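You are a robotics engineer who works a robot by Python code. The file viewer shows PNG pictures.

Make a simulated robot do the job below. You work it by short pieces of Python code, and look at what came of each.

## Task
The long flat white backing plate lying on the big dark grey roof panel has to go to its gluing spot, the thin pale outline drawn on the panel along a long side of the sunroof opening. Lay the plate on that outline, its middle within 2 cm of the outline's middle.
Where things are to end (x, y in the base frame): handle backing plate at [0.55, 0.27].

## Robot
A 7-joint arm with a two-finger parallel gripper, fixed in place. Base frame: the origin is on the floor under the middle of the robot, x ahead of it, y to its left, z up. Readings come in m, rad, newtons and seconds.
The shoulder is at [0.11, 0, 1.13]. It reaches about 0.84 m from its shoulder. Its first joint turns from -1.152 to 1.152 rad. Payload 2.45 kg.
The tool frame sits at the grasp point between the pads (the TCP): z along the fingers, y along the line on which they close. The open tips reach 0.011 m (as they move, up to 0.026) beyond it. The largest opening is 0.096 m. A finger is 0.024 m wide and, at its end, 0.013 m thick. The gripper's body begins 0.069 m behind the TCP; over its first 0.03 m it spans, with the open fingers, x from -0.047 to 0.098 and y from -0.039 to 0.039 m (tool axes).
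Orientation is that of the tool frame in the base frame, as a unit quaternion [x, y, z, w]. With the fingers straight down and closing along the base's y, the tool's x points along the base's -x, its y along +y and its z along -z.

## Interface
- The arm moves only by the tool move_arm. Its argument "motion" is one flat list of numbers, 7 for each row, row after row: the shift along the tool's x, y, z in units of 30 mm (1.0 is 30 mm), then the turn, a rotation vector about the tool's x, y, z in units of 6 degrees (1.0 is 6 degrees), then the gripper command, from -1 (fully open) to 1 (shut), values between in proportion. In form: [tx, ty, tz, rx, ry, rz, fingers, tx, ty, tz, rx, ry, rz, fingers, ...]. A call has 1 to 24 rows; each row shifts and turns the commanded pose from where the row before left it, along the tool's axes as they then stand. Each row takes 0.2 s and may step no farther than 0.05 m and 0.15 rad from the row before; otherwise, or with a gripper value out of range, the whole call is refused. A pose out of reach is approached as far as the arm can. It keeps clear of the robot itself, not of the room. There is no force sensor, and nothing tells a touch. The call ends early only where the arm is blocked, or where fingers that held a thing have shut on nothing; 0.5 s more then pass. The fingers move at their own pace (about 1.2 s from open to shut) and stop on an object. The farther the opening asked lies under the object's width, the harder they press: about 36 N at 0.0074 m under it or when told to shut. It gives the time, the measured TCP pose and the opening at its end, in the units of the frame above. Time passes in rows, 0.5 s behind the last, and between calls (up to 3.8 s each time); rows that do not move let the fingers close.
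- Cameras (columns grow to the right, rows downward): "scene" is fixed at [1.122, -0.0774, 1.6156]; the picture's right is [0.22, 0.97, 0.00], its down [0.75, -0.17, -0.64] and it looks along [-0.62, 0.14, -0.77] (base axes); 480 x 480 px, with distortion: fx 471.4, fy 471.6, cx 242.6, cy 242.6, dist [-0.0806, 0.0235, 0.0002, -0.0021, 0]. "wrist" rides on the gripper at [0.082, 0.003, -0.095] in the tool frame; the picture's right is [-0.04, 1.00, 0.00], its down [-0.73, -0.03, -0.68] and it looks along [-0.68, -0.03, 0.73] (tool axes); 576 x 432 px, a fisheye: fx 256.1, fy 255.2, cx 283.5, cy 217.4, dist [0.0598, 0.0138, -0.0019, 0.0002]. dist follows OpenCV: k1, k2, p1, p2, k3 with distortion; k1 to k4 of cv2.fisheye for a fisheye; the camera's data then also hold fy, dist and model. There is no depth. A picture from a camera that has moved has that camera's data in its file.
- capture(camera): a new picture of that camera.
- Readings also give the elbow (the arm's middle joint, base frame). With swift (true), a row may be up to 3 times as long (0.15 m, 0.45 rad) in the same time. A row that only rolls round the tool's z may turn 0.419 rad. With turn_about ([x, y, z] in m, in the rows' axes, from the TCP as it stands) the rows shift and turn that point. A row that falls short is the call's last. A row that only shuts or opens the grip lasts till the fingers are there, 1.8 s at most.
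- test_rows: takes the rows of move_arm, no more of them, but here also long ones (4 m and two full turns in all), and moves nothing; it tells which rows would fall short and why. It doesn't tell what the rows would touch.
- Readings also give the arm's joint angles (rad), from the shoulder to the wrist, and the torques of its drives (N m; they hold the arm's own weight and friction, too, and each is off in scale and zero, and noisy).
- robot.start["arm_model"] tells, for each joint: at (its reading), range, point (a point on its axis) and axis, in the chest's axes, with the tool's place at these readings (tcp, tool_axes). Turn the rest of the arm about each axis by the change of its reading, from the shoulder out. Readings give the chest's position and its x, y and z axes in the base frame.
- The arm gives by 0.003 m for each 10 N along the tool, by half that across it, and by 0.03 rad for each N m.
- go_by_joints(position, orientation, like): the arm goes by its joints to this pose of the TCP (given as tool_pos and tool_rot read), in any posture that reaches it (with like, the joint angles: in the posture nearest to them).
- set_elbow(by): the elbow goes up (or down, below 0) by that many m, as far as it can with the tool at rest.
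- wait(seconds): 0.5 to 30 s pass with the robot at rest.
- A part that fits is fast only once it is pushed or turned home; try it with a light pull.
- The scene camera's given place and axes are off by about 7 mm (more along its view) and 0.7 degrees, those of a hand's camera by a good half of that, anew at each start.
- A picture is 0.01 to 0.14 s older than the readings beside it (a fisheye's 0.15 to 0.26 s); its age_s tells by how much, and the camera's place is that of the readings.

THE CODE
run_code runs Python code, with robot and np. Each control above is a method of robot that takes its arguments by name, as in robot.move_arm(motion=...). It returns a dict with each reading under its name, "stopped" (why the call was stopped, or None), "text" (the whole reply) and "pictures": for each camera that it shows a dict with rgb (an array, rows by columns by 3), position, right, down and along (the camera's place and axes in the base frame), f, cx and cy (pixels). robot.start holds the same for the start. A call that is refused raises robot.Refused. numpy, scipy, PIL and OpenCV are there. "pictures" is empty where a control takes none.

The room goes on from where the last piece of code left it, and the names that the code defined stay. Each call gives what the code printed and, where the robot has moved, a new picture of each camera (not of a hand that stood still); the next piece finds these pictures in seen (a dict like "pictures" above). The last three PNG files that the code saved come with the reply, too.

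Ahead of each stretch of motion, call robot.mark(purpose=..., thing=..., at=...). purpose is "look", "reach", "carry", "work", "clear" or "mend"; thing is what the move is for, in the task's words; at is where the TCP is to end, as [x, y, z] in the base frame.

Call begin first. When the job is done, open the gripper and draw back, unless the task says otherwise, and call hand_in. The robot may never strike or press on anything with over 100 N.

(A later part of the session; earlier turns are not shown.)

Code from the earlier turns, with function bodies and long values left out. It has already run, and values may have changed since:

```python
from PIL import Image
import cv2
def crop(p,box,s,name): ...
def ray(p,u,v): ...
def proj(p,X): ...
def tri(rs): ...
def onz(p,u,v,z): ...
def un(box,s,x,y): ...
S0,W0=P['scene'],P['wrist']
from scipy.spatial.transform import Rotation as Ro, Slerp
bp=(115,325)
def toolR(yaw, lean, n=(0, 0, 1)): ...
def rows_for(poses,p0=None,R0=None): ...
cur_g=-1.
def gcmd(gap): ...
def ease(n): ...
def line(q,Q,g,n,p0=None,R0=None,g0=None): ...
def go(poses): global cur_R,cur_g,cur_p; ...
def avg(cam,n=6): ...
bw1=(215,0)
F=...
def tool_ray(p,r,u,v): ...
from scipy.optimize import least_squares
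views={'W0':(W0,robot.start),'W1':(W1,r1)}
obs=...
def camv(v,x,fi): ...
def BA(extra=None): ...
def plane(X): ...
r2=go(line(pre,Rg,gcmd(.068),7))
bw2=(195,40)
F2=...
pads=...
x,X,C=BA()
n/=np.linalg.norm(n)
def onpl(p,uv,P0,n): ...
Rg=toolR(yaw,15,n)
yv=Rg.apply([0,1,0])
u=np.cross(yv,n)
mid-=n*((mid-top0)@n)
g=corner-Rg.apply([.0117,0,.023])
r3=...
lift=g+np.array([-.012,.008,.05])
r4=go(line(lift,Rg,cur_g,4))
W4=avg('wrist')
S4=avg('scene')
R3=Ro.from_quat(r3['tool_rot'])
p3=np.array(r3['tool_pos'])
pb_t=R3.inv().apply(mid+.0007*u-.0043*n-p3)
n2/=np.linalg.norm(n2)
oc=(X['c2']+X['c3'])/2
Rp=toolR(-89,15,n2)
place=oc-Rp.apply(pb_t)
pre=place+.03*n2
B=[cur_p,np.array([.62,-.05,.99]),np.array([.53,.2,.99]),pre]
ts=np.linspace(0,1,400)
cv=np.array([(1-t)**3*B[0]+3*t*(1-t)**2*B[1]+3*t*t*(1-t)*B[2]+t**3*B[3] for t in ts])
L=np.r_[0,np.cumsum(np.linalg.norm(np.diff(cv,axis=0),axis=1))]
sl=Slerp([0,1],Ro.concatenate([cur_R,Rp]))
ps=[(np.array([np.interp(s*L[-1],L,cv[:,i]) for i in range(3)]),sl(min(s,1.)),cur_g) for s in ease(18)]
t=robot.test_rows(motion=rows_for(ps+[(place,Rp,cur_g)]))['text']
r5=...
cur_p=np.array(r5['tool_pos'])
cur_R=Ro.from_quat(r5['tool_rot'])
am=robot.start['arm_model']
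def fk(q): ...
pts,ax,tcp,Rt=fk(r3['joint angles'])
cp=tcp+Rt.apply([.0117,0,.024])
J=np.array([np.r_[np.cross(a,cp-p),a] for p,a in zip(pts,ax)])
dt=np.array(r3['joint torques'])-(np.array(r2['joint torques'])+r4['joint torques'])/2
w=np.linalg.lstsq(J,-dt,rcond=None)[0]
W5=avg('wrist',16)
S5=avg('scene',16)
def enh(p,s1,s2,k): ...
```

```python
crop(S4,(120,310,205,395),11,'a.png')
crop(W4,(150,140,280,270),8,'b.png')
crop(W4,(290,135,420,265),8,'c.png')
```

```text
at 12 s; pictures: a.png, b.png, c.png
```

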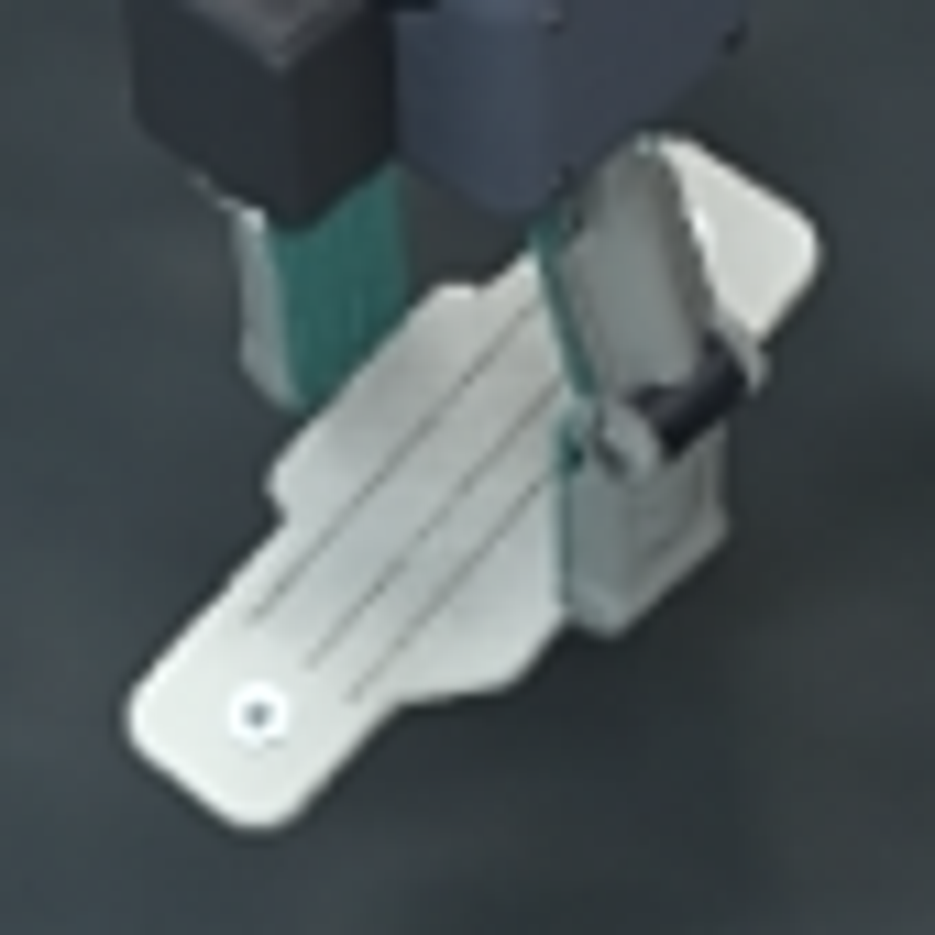

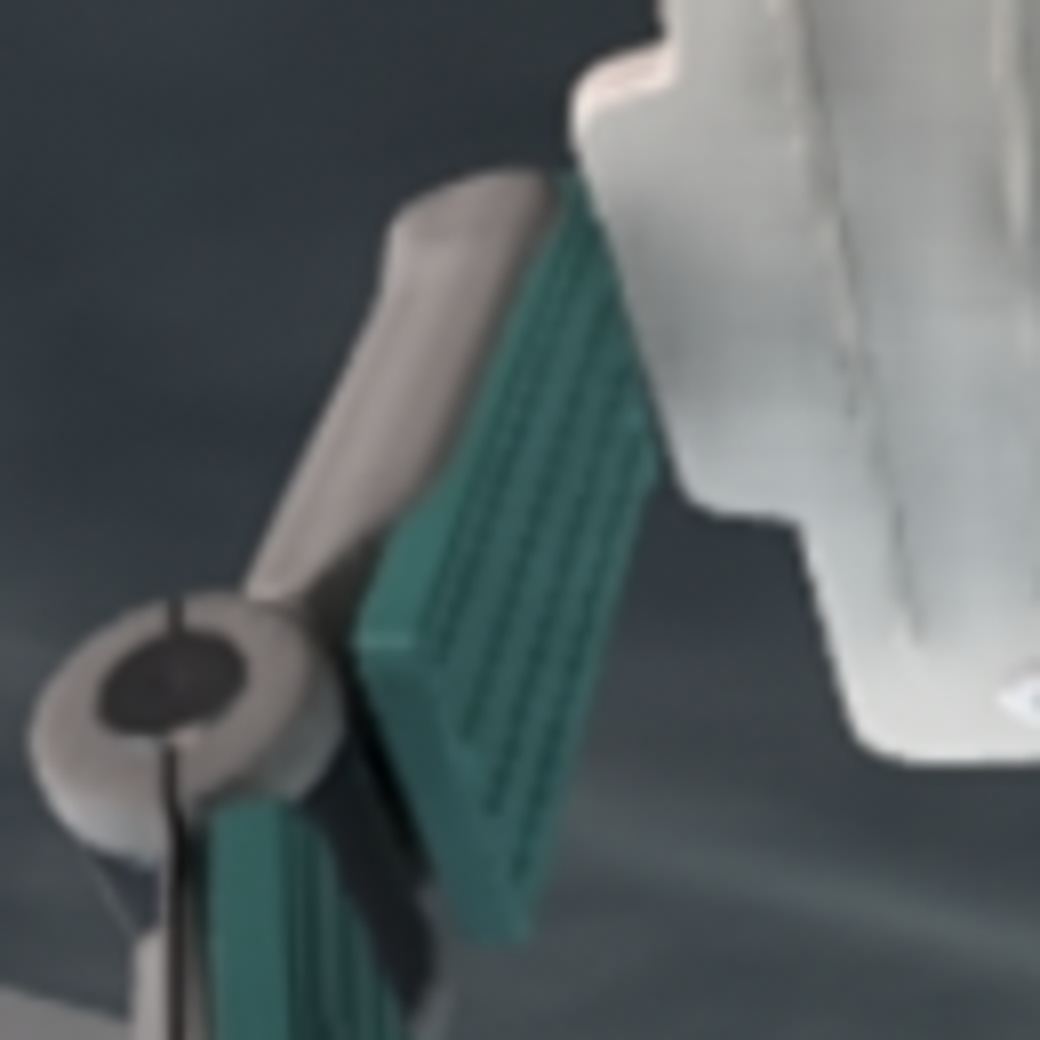

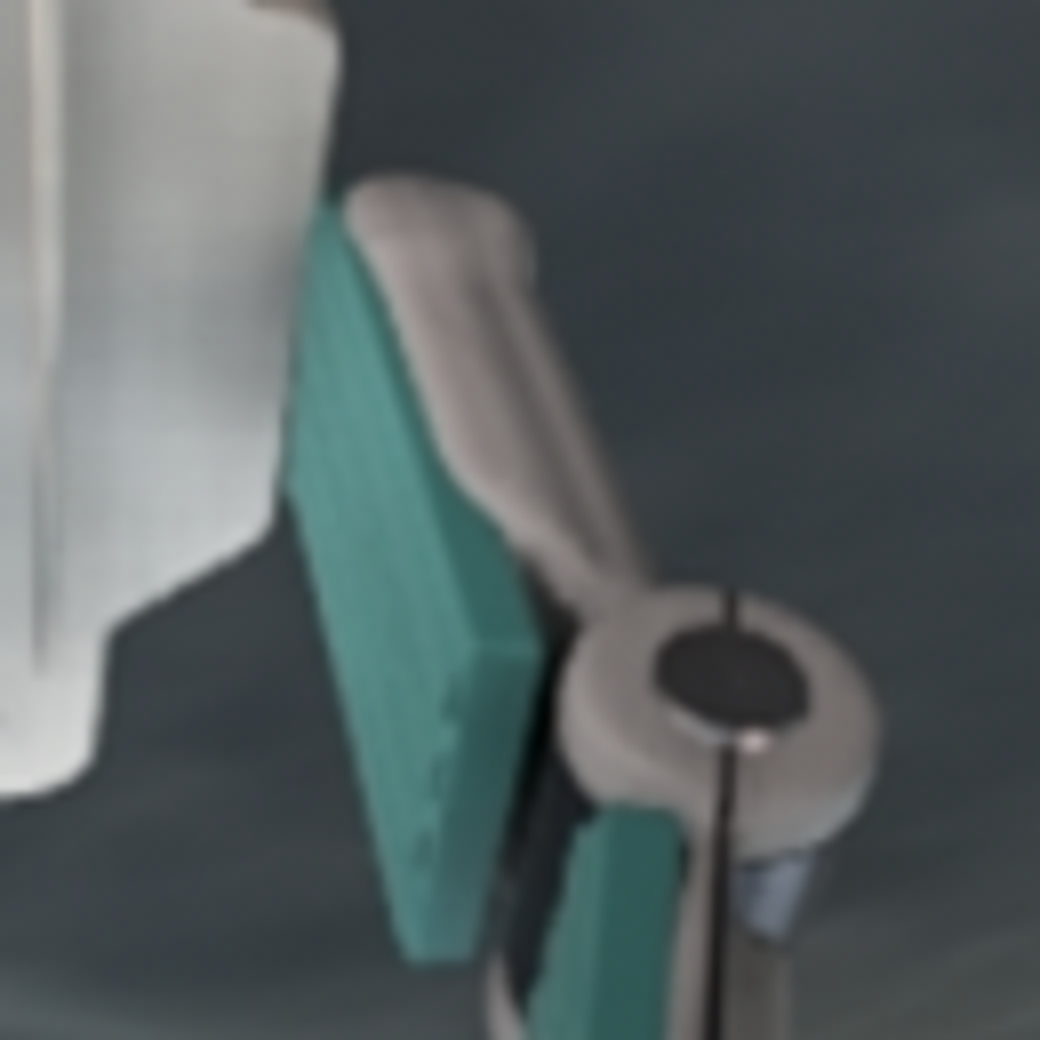

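```python
views['W4']=(W4,r4);views['W5']=(W5,r5)
PO=[] # (view, pose, name, u, v)
def add(v,pose,box,s,D):
    for k,a in D.items():PO.append((v,pose,k,*un(box,s,*a)))
add('S','A',bp,9,{k:a for k,(a,b) in F.items()})
add('W1','A',bw1,8,{**{k:b for k,(a,b) in F.items()},'nL1':(311,472),'nR1':(700,427)})
add('W2','A',bw2,6,{**F2,'nL1':(298,513),'nR1':(730,437)})
add('W4','B',(175,60),5,{'h1':(489,225),'h2':(539,838),'nL1':(297,449),'nR1':(728,374),'nL2':(374,727),'nR2':(642,769),'rL1':(359,332),'rM1':(499,324),'rR1':(605,318),'rL2':(446,800),'rM2':(535,793),'rR2':(599,793),'wR2':(744,706)})
add('S','B',(120,310),11,{'h2':(257,713),'nL1':(480,290),'nL2':(286,519),'nR2':(398,705),'rL2':(248,626),'rM2':(306,671),'rR2':(348,701),'wR2':(508,688)})
add('W5','C',(245,30),8,{'h1':(558,304),'h2':(379,1046),'nL1':(280,521),'nR1':(738,501),'nL2':(226,876),'nR2':(524,964),'rL1':(386,397),'rM1':(531,408),'rR1':(636,418),'rL2':(284,986),'rR2':(472,986),'wR2':(662,890)})
add('S','C',(150,255),10,{'h1':(654,627),'h2':(220,949),'nL1':(487,635),'nL2':(281,797),'nR1':(641,767),'nR2':(328,969),'rL1':(571,626),'rM1':(612,668),'rR1':(640,701),'rL2':(231,878),'rM2':(268,921),'rR2':(294,955),'wR2':(426,971)})
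for (a,b),sx,sy,tip in [((302,752),1,-1,1),((335,935),-1,-1,1),((197,1040),1,-1,0),((716,737),1,1,1),((706,925),-1,1,1),((808,1023),1,1,0)]:
    pads.append(('W','W5',sx,sy,tip,*un((175,10),5,a,b)))
pads+=[('S','W5',-1,-1,1,*un((150,255),10,290,382)),('S','W5',1,-1,1,*un((150,255),10,394,322)),('S','W5',1,-1,0,*un((150,255),10,393,135))]
pads+=[('W','W4',-1,-1,1,*un((150,140),8,660,465)),('W','W4',1,-1,0,*un((150,140),8,410,643)),('W','W4',-1,-1,0,*un((150,140),8,528,940)),('W','W4',-1,1,1,*un((290,135),8,286,485)),('W','W4',1,1,0,*un((290,135),8,478,650)),('W','W4',-1,1,0,*un((290,135),8,405,962))]
def BA2():
    fobs=[o for o in obs if o[1] not in F]
    names=sorted({o[1] for o in fobs});vs=list(views);poses=sorted({o[1] for o in PO})
    fi={v:15+7*i for i,v in enumerate(vs)};n0=15+7*len(vs);pi={k:n0+3*i for i,k in enumerate(names+list(F))};n1=n0+3*(len(names)+len(F));qi={k:n1+6*i for i,k in enumerate(poses)}
    x0=np.zeros(n1+6*len(poses)+2);x0[:15]=x[:15]
    for v in vs:x0[fi[v]+6]=.015
    for k in names:x0[pi[k]:pi[k]+3]=X[k] if k in X else tri([ray(S0 if o[0]=='S' else views[o[0]][0],o[2],o[3]) for o in fobs if o[1]==k])[0]
    for k in F:x0[pi[k]:pi[k]+3]=RA.inv().apply(X[k]-midA)
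    for k in poses:x0[qi[k]:qi[k]+6]=np.r_[init[k][0],0,0,np.radians(init[k][1])]
    def res(x):
        C={v:camv(v,x,fi) for v in vs+['S']}
        r=[x[0:3]/.004,x[3:6]/np.radians(.3),x[6:9]/.006,x[9:12]/np.radians(.5),[(x[12]-.0117)/.0005,x[14]/.002,(x[fi['W0']+6]-.0105)/.001]]
        for v in vs:r+=[x[fi[v]:fi[v]+3]/.0004,x[fi[v]+3:fi[v]+6]/.0015,[(x[fi[v]+6]-.015)/.01]]
        for v,k,u,w,s in fobs:r.append((proj(C[v],x[pi[k]:pi[k]+3])[0]-(u,w))/s)
        for v,q,k,u,w in PO:
            e=x[qi[q]:qi[q]+6];r.append((proj(C[v],e[:3]+Ro.from_rotvec(e[3:]).apply(x[pi[k]:pi[k]+3]))[0]-(u,w))/(.15 if k[0]=='h' else .45))
        for k in F:r.append([(x[pi[k]+2]-{'h':x[-1],'r':x[-2]}.get(k[0],0))/.0001])
        r+=[(x[pi['h1']:pi['h1']+2]+x[pi['h2']:pi['h2']+2])/1e-5,[x[pi['h1']+1]/1e-5]]
        for c,v,sx,sy,tip,u,w in pads:
            rr=views[v][1];R=Ro.from_quat(rr['tool_rot']);e=x[fi[v]:fi[v]+6]
            loc=np.array([sx*x[12],sy*(rr['finger_gap']/2+(0 if tip else x[14])),x[fi[v]+6]-(0 if tip else x[13])])
            Xp=views[v][0]['position']+e[:3]+(Ro.from_rotvec(e[3:])*R).apply(loc-np.array([.082,.0027,-.0945]))
            r.append((proj(C['S' if c=='S' else v],Xp)[0]-(u,w))/.8)
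        return np.concatenate(r)
    s=least_squares(res,x0,x_scale=.001);xx=s.x;sd=np.sqrt(np.diag(np.linalg.inv(s.jac.T@s.jac)))
    print('chi2',2*s.cost,'dof',len(s.fun)-len(xx));print('wrist',xx[:3],np.degrees(xx[3:6]),'scene',xx[6:9],np.degrees(xx[9:12]),'pad',xx[12:15],[(views[v][1]['finger_gap'],float(xx[fi[v]+6].round(4))) for v in vs],'rib,boss',xx[-2:])
    Q={}
    for k in poses:
        e=xx[qi[k]:qi[k]+6];R=Ro.from_rotvec(e[3:]);Q[k]=(e[:3],R);a=R.apply([1,0,0])
        print(k,e[:3],'n',R.apply([0,0,1]),'yaw',np.degrees(np.arctan2(a[1],a[0])).round(2),sd[qi[k]:qi[k]+3],np.degrees(sd[qi[k]+3:qi[k]+6]))
    return xx,{k:xx[pi[k]:pi[k]+3] for k in pi},Q,{v:camv(v,xx,fi) for v in vs+['S']}
RA=Ro.from_matrix(np.stack([u,yv,n],1));midA=mid.copy()
init={'A':(mid,-50),'B':(mid+[-.012,.008,.046],-50),'C':([.69,-.06,.855],-66)}
x2,X2,Q,C=BA2()
R4=Ro.from_quat(r4['tool_rot'])
for a in (-.013,.01):
  for b in (-.0265,.0265): print('top edge in tool',R4.inv().apply(Q['B'][0]+Q['B'][1].apply([a,b,0])-r4['tool_pos']))
for v,(w_,r_) in views.items():print(v,Ro.from_quat(r_['tool_rot']).inv().apply(w_['position']-r_['tool_pos']))
for k in F:print(k,X2[k])
```

```text
chi2 323.2854196108879 dof 229
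wrist [-0.0063  0.0023  0.0071] [-0.3276 -0.4945 -0.4519] scene [0.0025 0.003  0.0088] [ 0.119  -0.5894 -0.5626] pad [0.0115 0.0422 0.0017] [(0.096, 0.01), (0.0767, 0.0174), (0.0683, 0.0193), (0.0532, 0.0231), (0.0423, 0.0242)] rib,boss [0.0011 0.0022]
A [ 0.7602 -0.1272  0.847 ] n [-0.0029 -0.0858  0.9963] yaw -49.93 [0.0005 0.0005 0.0012] [0.5967 0.3522 0.1322]
B [ 0.7477 -0.119   0.8938] n [ 0.0054 -0.0825  0.9966] yaw -49.79 [0.0004 0.0004 0.0011] [0.5194 0.3538 0.1489]
C [ 0.7038 -0.0608  0.8563] n [ 0.0213 -0.1398  0.9899] yaw -66.87 [0.0005 0.0004 0.0012] [0.658  0.4606 0.1516]
top edge in tool [ 0.0106 -0.0258  0.0224]
top edge in tool [0.011  0.0272 0.023 ]
top edge in tool [-0.0116 -0.0257  0.0285]
top edge in tool [-0.0111  0.0273  0.0291]
W0 [ 0.082   0.0028 -0.0943]
W1 [ 0.0815  0.0019 -0.0933]
W2 [ 0.082   0.0014 -0.0947]
W4 [ 0.082   0.0027 -0.0939]
W5 [ 0.0809  0.0044 -0.0958]
h1 [-0.0486  0.      0.0022]
h2 [ 0.0486 -0.      0.0022]
nL1 [-0.0234 -0.0198  0.    ]
nL2 [ 0.0232 -0.0193 -0.    ]
nR1 [-0.0301  0.0202  0.    ]
nR2 [0.0348 0.0143 0.    ]
rL1 [-0.0378 -0.0118  0.001 ]
rM1 [-0.038   0.0003  0.0011]
rR1 [-0.0381  0.0091  0.0011]
rL2 [ 0.0394 -0.0118  0.0011]
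rM2 [0.0388 0.0003 0.0011]
rR2 [0.0389 0.0092 0.0011]
wR2 [ 0.0221  0.0265 -0.    ]
at 12 s; pictures: none, as the robot has not moved
```

```python
sv={v:views[v] for v in views}
for dlt in (.001,.002):
    for v in sv:
        rr=dict(sv[v][1]);rr['finger_gap']=round(rr['finger_gap']+dlt,4);views[v]=(sv[v][0],rr)
    xx_,X_,Q_,C_=BA2()
    for b in (-.0265,.0265): print('top edge in tool',R4.inv().apply(Q_['B'][0]+Q_['B'][1].apply([-.013,b,0])-r4['tool_pos']))
views.update(sv)
pC,RC=Q['C'];nC=RC.apply([0,0,1]);Rg=toolR(-67.2,0,nC);g=pC+.02*nC
print(robot.test_rows(motion=rows_for([(g+.03*nC,Rg,0),(g,Rg,0)]))['text'])
```

```text
chi2 350.95150094285174 dof 229
wrist [-0.0055  0.0022  0.0063] [-0.3585 -0.4966 -0.5101] scene [0.0019 0.0029 0.0105] [ 0.1409 -0.689  -0.5634] pad [0.0117 0.0427 0.0016] [(0.097, 0.0101), (0.0777, 0.0177), (0.0693, 0.0197), (0.0542, 0.0234), (0.0433, 0.0246)] rib,boss [0.0011 0.0022]
A [ 0.7602 -0.1271  0.8465] n [-0.0073 -0.0821  0.9966] yaw -49.86 [0.0005 0.0005 0.0012] [0.5986 0.3532 0.1319]
B [ 0.7477 -0.1188  0.8937] n [ 0.0019 -0.0796  0.9968] yaw -49.72 [0.0004 0.0004 0.0011] [0.5204 0.3547 0.1488]
C [ 0.7038 -0.0605  0.8559] n [ 0.0201 -0.1369  0.9904] yaw -66.85 [0.0005 0.0004 0.0012] [0.6578 0.4605 0.1511]
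top edge in tool [ 0.0107 -0.0257  0.0226]
top edge in tool [0.0112 0.0273 0.0231]
chi2 392.75817578415337 dof 229
wrist [-0.0047  0.0021  0.0054] [-0.389  -0.4997 -0.5681] scene [0.0013 0.0028 0.0123] [ 0.1622 -0.7893 -0.5639] pad [0.0118 0.0432 0.0014] [(0.098, 0.0103), (0.0787, 0.018), (0.0703, 0.02), (0.0552, 0.0238), (0.0443, 0.025)] rib,boss [0.001  0.0022]
A [ 0.7602 -0.127   0.8459] n [-0.0117 -0.0785  0.9968] yaw -49.8 [0.0005 0.0005 0.0012] [0.6006 0.3542 0.1316]
B [ 0.7477 -0.1187  0.8935] n [-0.0016 -0.0767  0.9971] yaw -49.65 [0.0005 0.0004 0.0011] [0.5214 0.3555 0.1487]
C [ 0.7038 -0.0602  0.8556] n [ 0.0188 -0.134   0.9908] yaw -66.83 [0.0005 0.0004 0.0012] [0.6576 0.4604 0.1507]
top edge in tool [ 0.0108 -0.0257  0.0228]
top edge in tool [0.0114 0.0273 0.0233]
every row is in reach
at 12 s; pictures: scene, wrist
```

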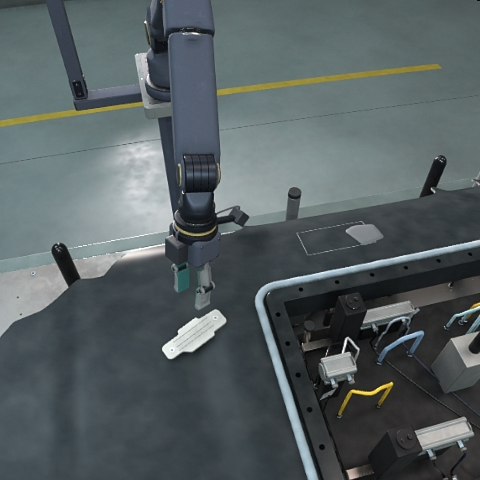

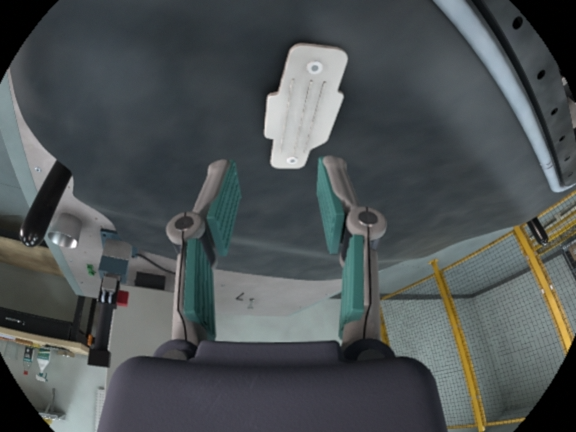

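```python
rc=robot.capture(camera='wrist');print(rc['text'])
Mc=lambda p:Ro.from_matrix(np.stack([p['right'],p['down'],p['along']],1))
Rct=Ro.from_quat(r4['tool_rot']).inv()*Mc(W4)
if 'tool_pos' in rc: cur_p=np.array(rc['tool_pos']);cur_R=Ro.from_quat(rc['tool_rot'])
else:
    cur_R=Mc(W5)*Rct.inv();cur_p=W5['position']-cur_R.apply([.082,.0025,-.0943])
print(cur_p,cur_R.as_quat())
Rg=toolR(-67.2,0,nC);g=pC+.0157*nC-.0004*Rg.apply([0,1,0])
def bez(B,N):
    ts=np.linspace(0,1,400);cv=np.array([(1-t)**3*B[0]+3*t*(1-t)**2*B[1]+3*t*t*(1-t)*B[2]+t**3*B[3] for t in ts])
    L=np.r_[0,np.cumsum(np.linalg.norm(np.diff(cv,axis=0),axis=1))]
    return [np.array([np.interp(s*L[-1],L,cv[:,i]) for i in range(3)]) for s in ease(N)]
pp=bez([cur_p,g+.062*nC,g+.07*nC,g],11)
sl=Slerp([0,1],Ro.concatenate([cur_R,Rg]));sr=np.r_[ease(7),[1]*4]
ps=[(p,sl(min(s,1.)),gcmd(.066)) for p,s in zip(pp,sr)]
print(np.array([Rg.inv().apply(p-g) for p in pp]))
t=robot.test_rows(motion=rows_for(ps))['text'];print(t)
if 'every row' in t:
    robot.mark(purpose='mend',thing='handle backing plate',at=[float(v) for v in g])
    r6=go(ps)
    W6=avg('wrist',10);S6=avg('scene',10)
    crop(W6,(170,50,390,260),5,'a.png')
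    crop(S6,(150,275,240,370),11,'b.png')
```

```text
taken
[ 0.6686 -0.0504  0.9565] [ 0.4934  0.8612 -0.0181  0.1207]
[[ 0.0349 -0.0235 -0.0803]
 [ 0.0297 -0.02   -0.0777]
 [ 0.022  -0.0148 -0.0738]
 [ 0.0127 -0.0086 -0.0685]
 [ 0.0044 -0.0029 -0.0592]
 [ 0.0011 -0.0007 -0.0455]
 [ 0.0002 -0.0002 -0.0317]
 [ 0.     -0.     -0.0193]
 [ 0.     -0.     -0.0092]
 [ 0.     -0.     -0.0025]
 [ 0.      0.      0.    ]]
every row is in reach
t: 14.9
tool_pos: [0.7035, -0.0655, 0.8738]
tool_rot: [0.553, 0.83, 0.055, -0.045]
finger_gap: 0.0667
joint angles: [0.147, 1.332, -0.033, 0.642, 0.18, 1.21, 0.951]
joint torques: [-0.37, -13.1, 0.53, -3.55, 0.29, 0.36, -0.04]
elbow: [0.4257, -0.0455, 1.1831]
joints allow a turn about the tool's z of: [2.094, -4.189]
chest position: [0.1103, -0.0001, 1.1306]
chest axes: [[1.0, 0.0, 0.0001], [0.0, 1.0, 0.0], [-0.0001, 0.0, 1.0]]
stopped None err [-0.0003 -0.0024  0.002 ] [-0.4203 -0.0974 -0.019 ]
at 15 s; pictures: scene, wrist, a.png, b.png
```

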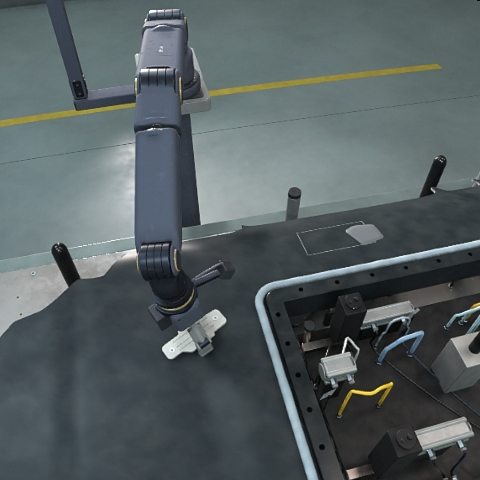

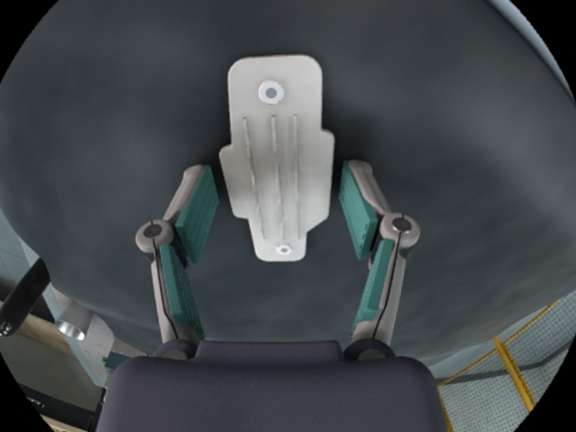

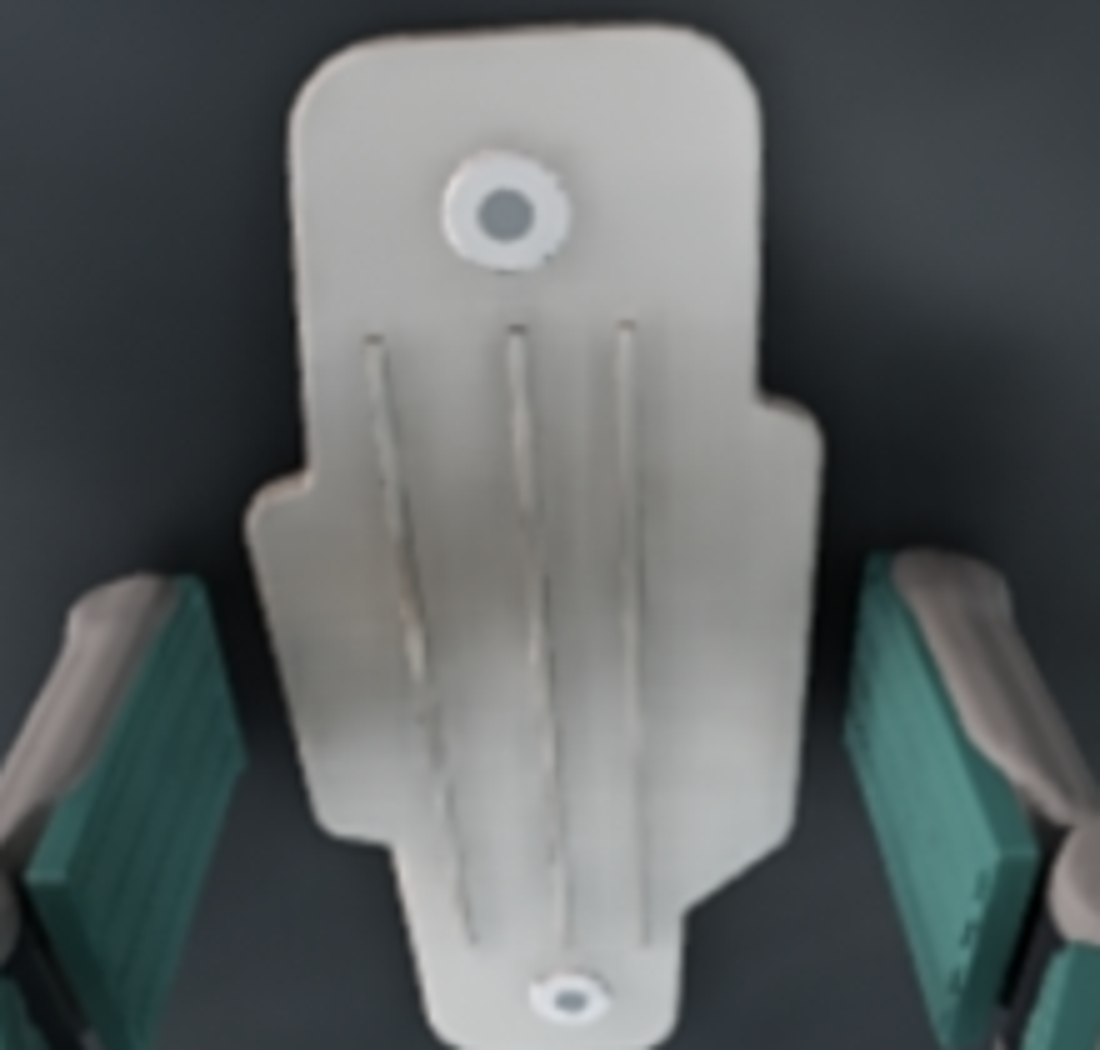

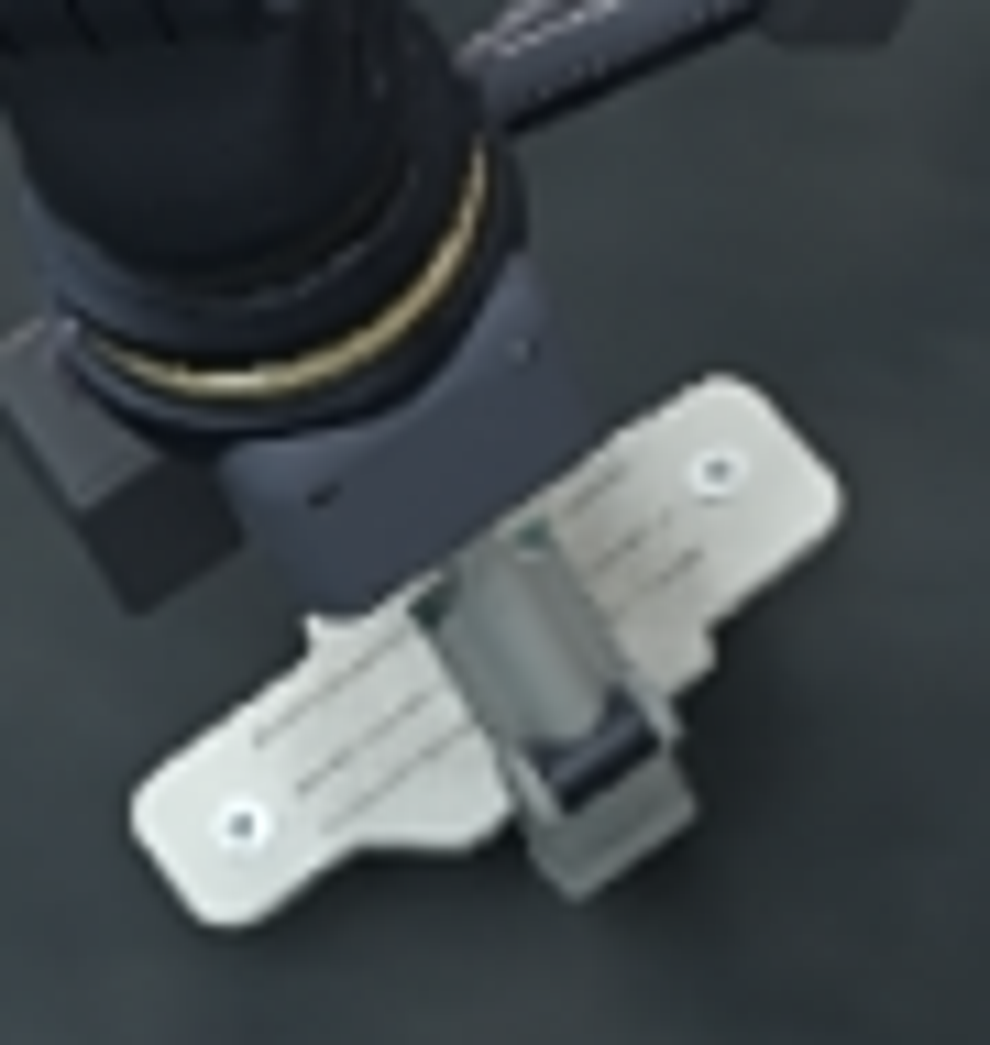

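```python
views['W6']=(W6,r6)
add('W6','C',(170,50),5,{'h1':(505,215),'h2':(571,1000),'nL1':(311,486),'nR1':(755,402),'nL2':(391,847),'nR2':(685,910),'rL1':(373,341),'rM1':(517,331),'rR1':(626,327),'rL2':(471,946),'rM2':(565,946),'rR2':(643,945),'wR2':(791,840)})
for (a,b),sx,sy,tip in [((199,578),1,-1,1),((248,762),-1,-1,1),((64,882),1,-1,0),((868,556),1,1,1),((843,738),-1,1,1),((1003,850),1,1,0)]:
    pads.append(('W','W6',sx,sy,tip,*un((170,50),5,a,b)))
x2,X2,Q,C=BA2()
R6=Ro.from_quat(r6['tool_rot'])
for a in (-.012,.012):
  for b in (-.0265,.0265): print('top edge in tool',R6.inv().apply(Q['C'][0]+Q['C'][1].apply([a,b,0])-r6['tool_pos']))
print(R6.inv().apply(W6['position']-r6['tool_pos']))
im=(255*np.clip(W6['rgb']/120.,0,1)**.8).astype(np.uint8)
crop({'rgb':im},(165,120,395,250),5,'a.png')
```

```text
chi2 431.6162386971999 dof 267
wrist [-0.0056  0.0023  0.009 ] [-0.4068 -0.7681 -0.3569] scene [0.0024 0.0025 0.0099] [ 0.1411 -0.7344 -0.5132] pad [0.0116 0.0421 0.0019] [(0.096, 0.0116), (0.0767, 0.0191), (0.0683, 0.0211), (0.0532, 0.0248), (0.0423, 0.026), (0.0667, 0.0216)] rib,boss [0.0011 0.0021]
A [ 0.7611 -0.1279  0.845 ] n [-0.0016 -0.0785  0.9969] yaw -49.97 [0.0004 0.0004 0.0011] [0.5809 0.3371 0.1265]
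B [ 0.7484 -0.1196  0.8917] n [ 0.0032 -0.0743  0.9972] yaw -49.85 [0.0004 0.0004 0.001 ] [0.5043 0.3379 0.1429]
C [ 0.7049 -0.0614  0.8549] n [-0.0004 -0.1525  0.9883] yaw -66.37 [0.0003 0.0003 0.001 ] [0.5479 0.391  0.1242]
top edge in tool [ 0.0123 -0.0246  0.0197]
top edge in tool [0.013  0.0284 0.0188]
top edge in tool [-0.0117 -0.0243  0.0198]
top edge in tool [-0.0109  0.0287  0.0189]
[ 0.0832  0.0043 -0.0943]
at 15 s; pictures: a.png
```

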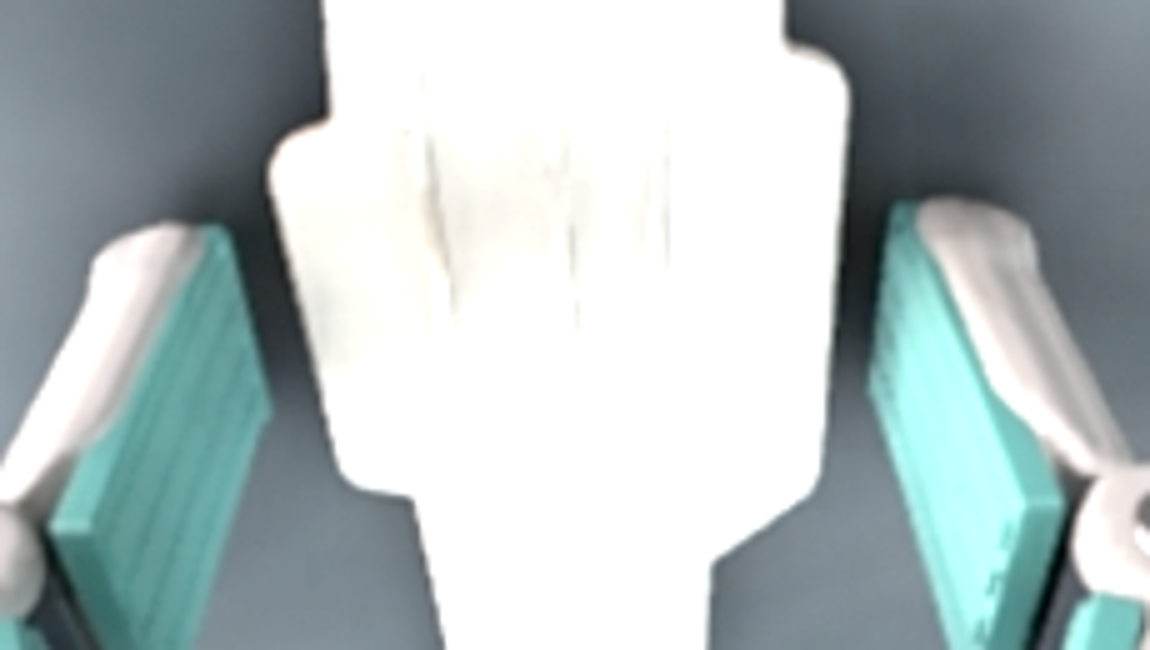

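```python
tipc=np.array([0,0,.022])
Rg2=cur_R*Ro.from_rotvec(np.radians([-1.5,0,0]))
g2=cur_p+cur_R.apply(tipc)-Rg2.apply(tipc)+Rg2.apply([0,0,.0005])
robot.mark(purpose='mend',thing='handle backing plate',at=[float(v) for v in g2])
r7=go([(g2,Rg2,cur_g),(g2,Rg2,gcmd(.050))])
W7=avg('wrist',10);S7=avg('scene',6)
crop(W7,(170,50,390,270),5,'a.png')
```

```text
t: 16.4
tool_pos: [0.7028, -0.0653, 0.875]
tool_rot: [0.553, 0.829, 0.066, -0.038]
finger_gap: 0.0532
joint angles: [0.157, 1.299, -0.023, 0.71, 0.19, 1.155, 0.935]
joint torques: [-0.6, -9.64, 0.13, -2.78, 0.13, 0.43, 0.03]
elbow: [0.4232, -0.0512, 1.1905]
joints allow a turn about the tool's z of: [2.269, -4.189]
chest position: [0.1102, -0.0001, 1.1306]
chest axes: [[1.0, 0.0, 0.0002], [0.0, 1.0, 0.0], [-0.0002, 0.0, 1.0]]
stopped None err [-0.0005 -0.0021  0.0037] [-0.4174 -0.06   -0.0587]
at 16 s; pictures: scene, wrist, a.png
```

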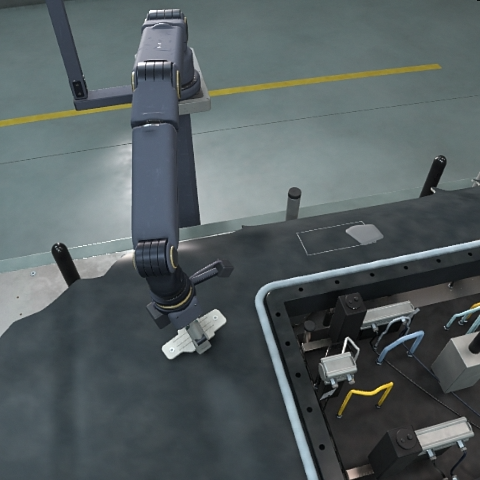

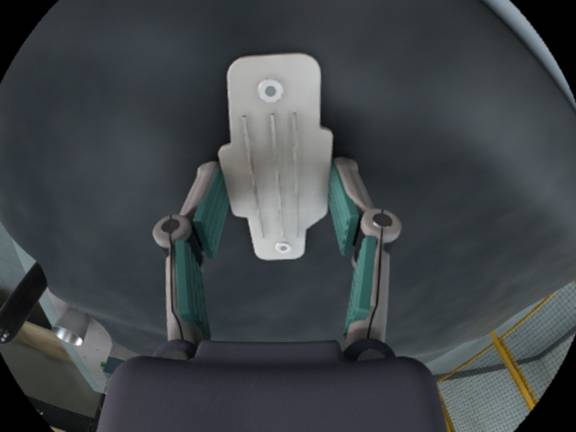

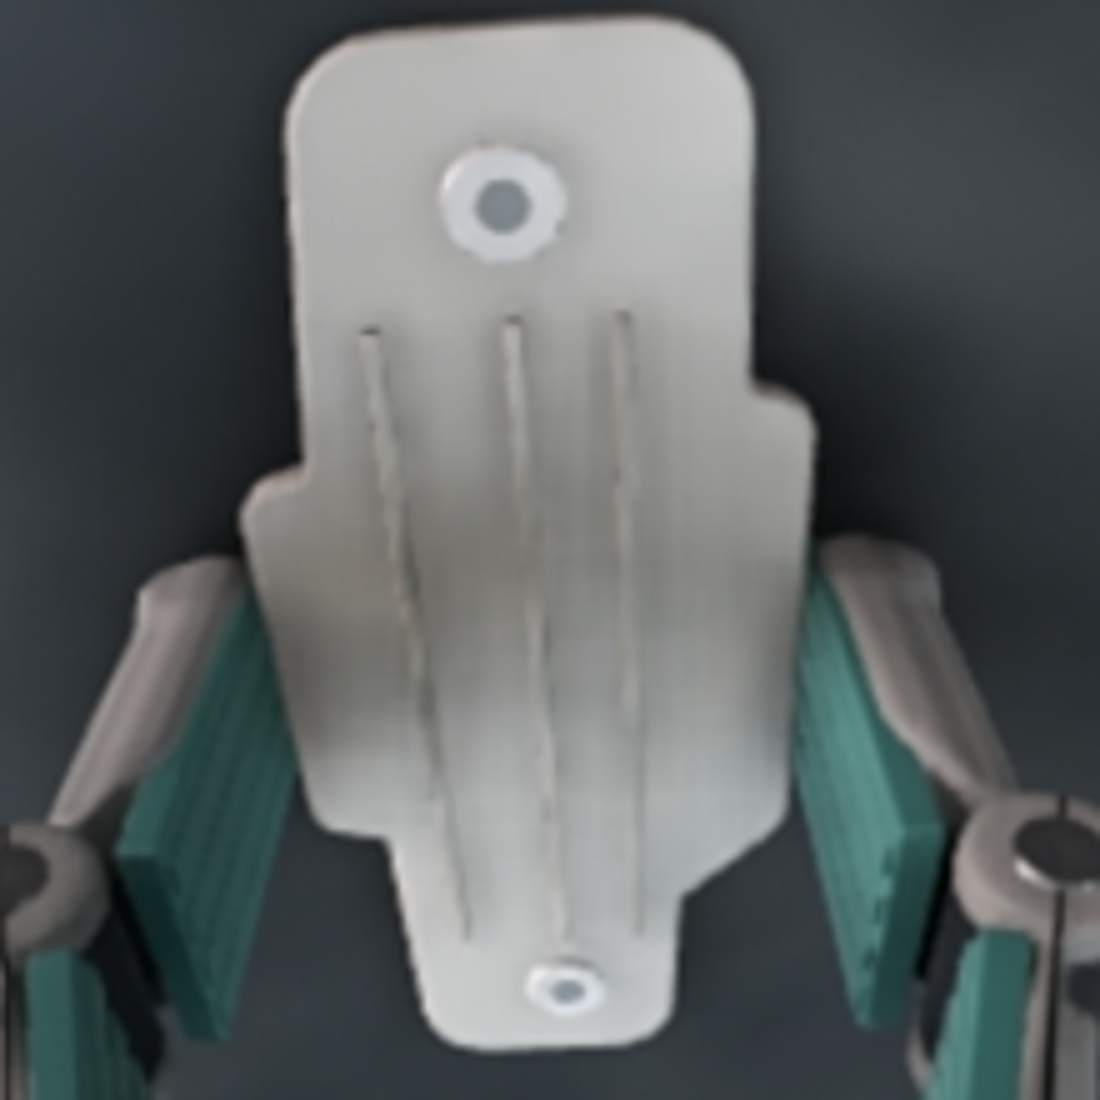

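```python
R7=Ro.from_quat(r7['tool_rot']);p7=np.array(r7['tool_pos'])
pt_t=R7.inv().apply(Q['C'][0]-p7);Rpl_t=R7.inv()*Q['C'][1];print('plate top in tool',pt_t,Rpl_t.apply([0,0,1]),Rpl_t.apply([1,0,0]))
for k in('c1','c2','c3'):print(k,X2[k])
n2=np.cross(X2['c2']-X2['c1'],X2['c3']-X2['c1']);n2/=np.linalg.norm(n2);oc=(X2['c2']+X2['c3'])/2;print(n2,oc)
Rp=toolR(-89.5,0,n2);place=oc+.025*n2;pre=place+.025*n2
N=24
pp=bez([cur_p,cur_p+np.array([-.02,-.01,.085]),np.array([.50,-.03,.925]),pre],N)
sl=Slerp([0,1],Ro.concatenate([cur_R,Rp]));sr=np.r_[[0]*3,ease(N-3)]
ps=[(p,sl(min(s,1.)),cur_g) for p,s in zip(pp,sr)]
print(np.array(pp))
t=robot.test_rows(motion=rows_for(ps))['text'];print(t)
if 'every row' in t:
    robot.mark(purpose='carry',thing='handle backing plate',at=[float(v) for v in place])
    r8=go(ps)
    W8=avg('wrist',10);S8=avg('scene',10)
    crop(W8,(160,0,400,280),4,'a.png')
    crop(S8,(280,170,410,290),8,'b.png')
```

```text
plate top in tool [0.0001 0.0021 0.0205] [-0.0045  0.0086 -1.    ] [-0.9999  0.0131  0.0046]
c1 [0.517  0.1934 0.8551]
c2 [0.5876 0.1936 0.8665]
c3 [0.5168 0.3433 0.8556]
[-0.1598 -0.0034  0.9871] [0.5522 0.2685 0.861 ]
[[ 0.7027 -0.0635  0.8734]
 [ 0.7007 -0.0641  0.8795]
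 [ 0.6961 -0.0645  0.8886]
 [ 0.6876 -0.0639  0.8993]
 [ 0.6747 -0.0612  0.9095]
 [ 0.6582 -0.0554  0.9177]
 [ 0.6396 -0.0459  0.9234]
 [ 0.6205 -0.0326  0.9267]
 [ 0.602  -0.0156  0.9281]
 [ 0.5853  0.0046  0.9281]
 [ 0.571   0.0274  0.927 ]
 [ 0.5594  0.0522  0.9253]
 [ 0.5506  0.078   0.9233]
 [ 0.5443  0.1042  0.9212]
 [ 0.5403  0.13    0.9192]
 [ 0.5381  0.155   0.9173]
 [ 0.5374  0.1785  0.9157]
 [ 0.5377  0.2001  0.9142]
 [ 0.5388  0.2194  0.913 ]
 [ 0.5402  0.2361  0.9121]
 [ 0.5417  0.2496  0.9113]
 [ 0.543   0.2598  0.9108]
 [ 0.5439  0.2661  0.9105]
 [ 0.5442  0.2683  0.9104]]
every row is in reach
t: 21.5
tool_pos: [0.543, 0.2679, 0.9089]
tool_rot: [0.7, 0.709, 0.062, 0.055]
finger_gap: 0.0532
joint angles: [-0.806, 0.864, -0.321, 1.569, 0.274, 0.609, 1.955]
joint torques: [0.23, -13.44, -1.89, -4.56, -0.02, -0.24, -0.01]
elbow: [0.3, 0.1836, 1.3204]
joints allow a turn about the tool's z of: [1.396, -5.934]
chest position: [0.1104, -0.0001, 1.1306]
chest axes: [[1.0, 0.0, 0.0], [0.0, 1.0, 0.0], [0.0, 0.0, 1.0]]
stopped None err [-0.0012 -0.0004 -0.0015] [-0.2973  0.428  -0.2071]
at 22 s; pictures: scene, wrist, a.png, b.png
```

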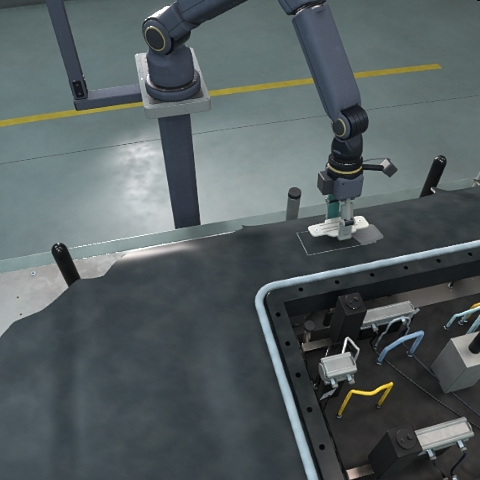

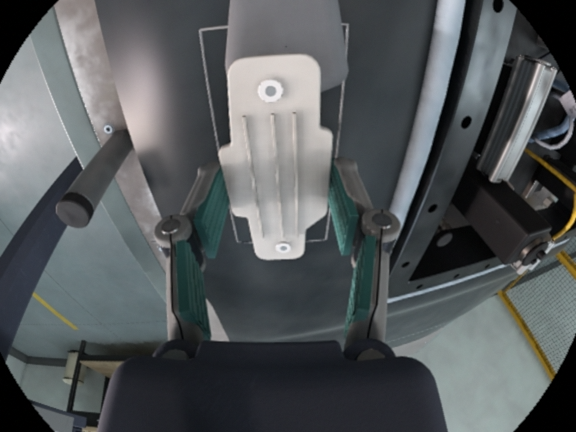

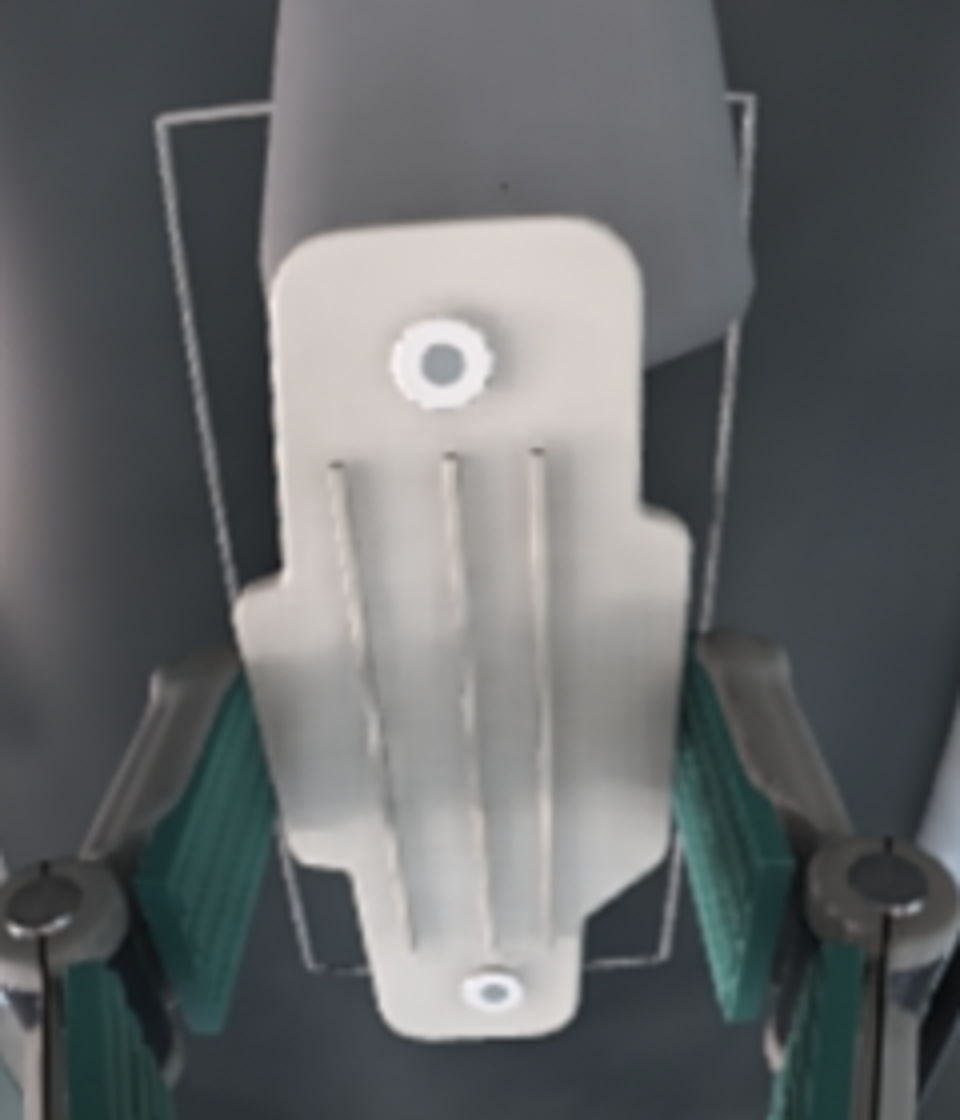

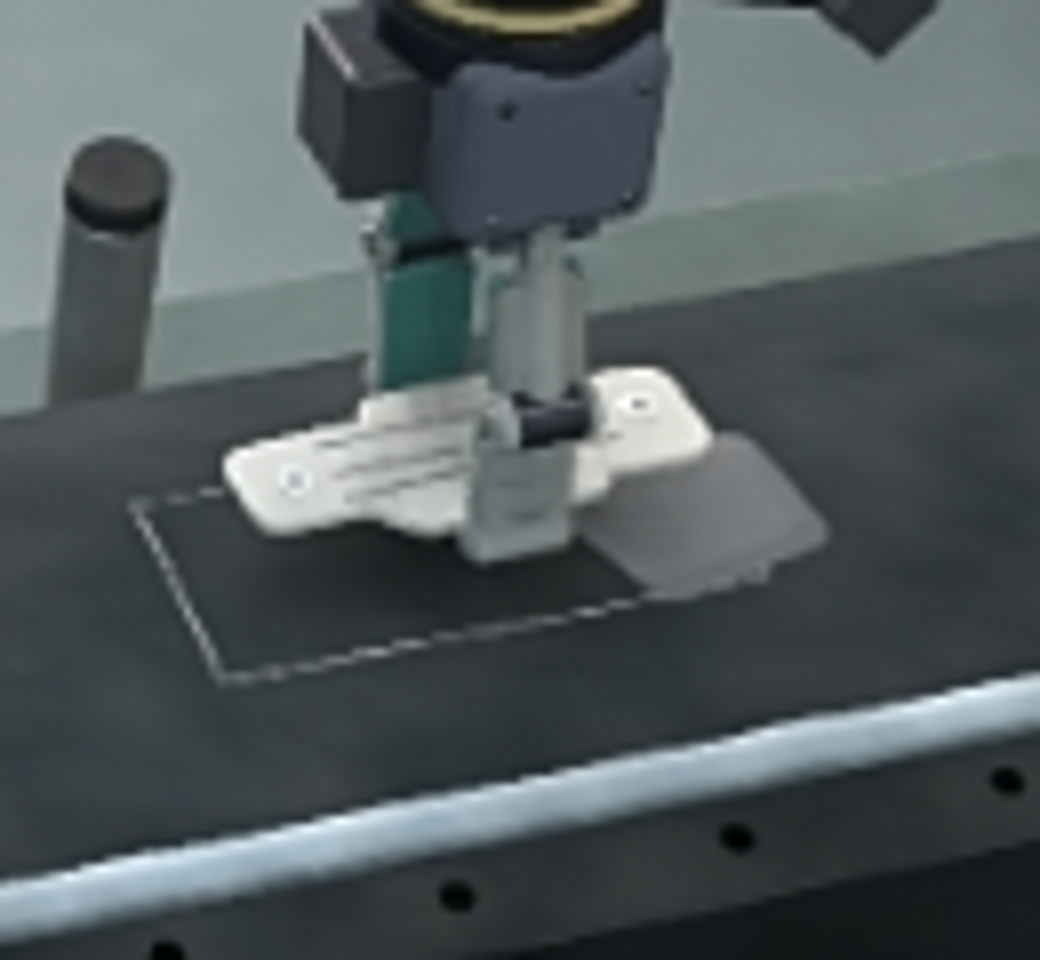

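```python
views['W8']=(W8,r8);b8=(160,0)
for k,a in {'c1':(311,968),'c2':(666,960),'c3':(162,121),'c4':(751,98)}.items():obs.append(('W8',k,*un(b8,4,*a),.4))
obs.append(('S','c4',*un((280,170),8,769,579),.6))
obs.append(('W8','p4',*un(b8,4,735,328),2.))
add('W8','D',b8,4,{'h1':(442,363),'h2':(494,992),'nL1':(284,589),'nR1':(638,515),'nL2':(351,870),'nR2':(583,916),'rL1':(336,466),'rM1':(450,457),'rR1':(537,453),'rL2':(412,950),'rM2':(490,950),'rR2':(550,948),'wR2':(668,862)})
add('S','D',(280,170),8,{'h1':(638,403),'h2':(294,481)})
init['D']=([.546,.268,.889],-89)
x2,X2,Q,C=BA2()
for k in('c1','c2','c3','c4'):print(k,X2[k])
cs=np.array([X2[k] for k in('c1','c2','c3','c4')]);oc=cs.mean(0);n2=np.linalg.svd(cs-oc)[2][2];n2*=np.sign(n2[2])
d=(cs[0]+cs[1]-cs[2]-cs[3]);oyaw=np.degrees(np.arctan2(d[1],d[0]));print(oc,n2,oyaw)
for k in('p1','p2','p3','p4'):print(k,X2[k],((X2[k]-oc)@n2).round(4))
print('plate over outline',Q['D'][1].inv().apply(Q['D'][0]-oc))
```

```text
chi2 475.03048022584295 dof 300
wrist [-0.0055  0.0023  0.0089] [-0.3957 -0.7981 -0.3452] scene [ 0.0014 -0.0005  0.0035] [ 0.2936 -0.5582 -0.6805] pad [0.0117 0.042  0.0019] [(0.096, 0.0115), (0.0767, 0.019), (0.0683, 0.0209), (0.0532, 0.0247), (0.0423, 0.0258), (0.0667, 0.0215), (0.0532, 0.015)] rib,boss [0.0012 0.0022]
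A [ 0.7606 -0.1273  0.8461] n [-0.0034 -0.0765  0.9971] yaw -49.98 [0.0004 0.0004 0.001 ] [0.5717 0.327  0.1199]
B [ 0.7481 -0.1192  0.8923] n [ 0.0012 -0.073   0.9973] yaw -49.86 [0.0004 0.0004 0.0009] [0.494  0.3214 0.1368]
C [ 0.7047 -0.0611  0.8556] n [-0.0024 -0.1488  0.9889] yaw -66.4 [0.0003 0.0003 0.001 ] [0.5367 0.3814 0.118 ]
D [0.5471 0.2701 0.891 ] n [-0.1687 -0.0292  0.9852] yaw -88.03 [0.0004 0.0004 0.0009] [0.5805 0.555  0.1292]
c1 [0.517 0.193 0.855]
c2 [0.5873 0.193  0.8664]
c3 [0.5172 0.343  0.855 ]
c4 [0.5872 0.3433 0.8649]
[0.5522 0.2681 0.8603] [-0.1496  0.0049  0.9887] -90.0358913373237
p1 [0.5407 0.2945 0.861 ] 0.0026
p2 [0.576  0.3663 0.8647] 0.0012
p3 [0.5348 0.3602 0.859 ] 0.0017
p4 [0.5867 0.3132 0.866 ] 0.0006
plate over outline [-0.0029  0.0003  0.031 ]
at 22 s; pictures: none, as the robot has not moved
```

```python
R8=Ro.from_quat(r8['tool_rot']);p8=np.array(r8['tool_pos'])
pt_t=R8.inv().apply(Q['D'][0]-p8);Rpl_t=Ro.concatenate([R8.inv()*Q['D'][1],R7.inv()*Q['C'][1]]).mean();print(pt_t)
u2=np.array([0,-1,0.]);u2-=n2*(u2@n2);u2/=np.linalg.norm(u2)
Rpl=Ro.from_matrix(np.stack([u2,np.cross(n2,u2),n2],1))*Ro.from_rotvec([0,0,np.radians(.6)])
Rt=Rpl*Rpl_t.inv();pt=oc+.004*n2-Rt.apply(pt_t)
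place=cur_p+(pt-p8);Rp=cur_R*(R8.inv()*Rt);print(pt,place,np.degrees((R8.inv()*Rt).as_rotvec()))
robot.mark(purpose='carry',thing='handle backing plate',at=[float(v) for v in pt])
r9=go(line(place,Rp,cur_g,6))
print('above aim',(np.array(r9['tool_pos'])-pt)@n2)
```

```text
[0.002  0.0011 0.0184]
[0.5476 0.2664 0.8823] [0.5488 0.2668 0.8838] [ 0.779  -1.4363  0.9645]
t: 22.9
tool_pos: [0.5469, 0.2676, 0.8862]
tool_rot: [0.708, 0.702, 0.047, 0.06]
finger_gap: 0.0532
joint angles: [-0.806, 0.935, -0.33, 1.524, 0.281, 0.614, 1.981]
joint torques: [2.12, -10.27, -2.41, -3.4, -0.17, -0.6, 0.01]
elbow: [0.308, 0.1915, 1.3014]
joints allow a turn about the tool's z of: [1.396, -5.934]
chest position: [0.1102, -0.0001, 1.1306]
chest axes: [[1.0, 0.0, 0.0002], [0.0, 1.0, 0.0], [-0.0002, 0.0, 1.0]]
stopped None err [-0.0019  0.0008  0.0024] [-0.2565  0.1562 -0.0863]
above aim 0.003945542780790638
at 23 s; pictures: scene, wrist
```

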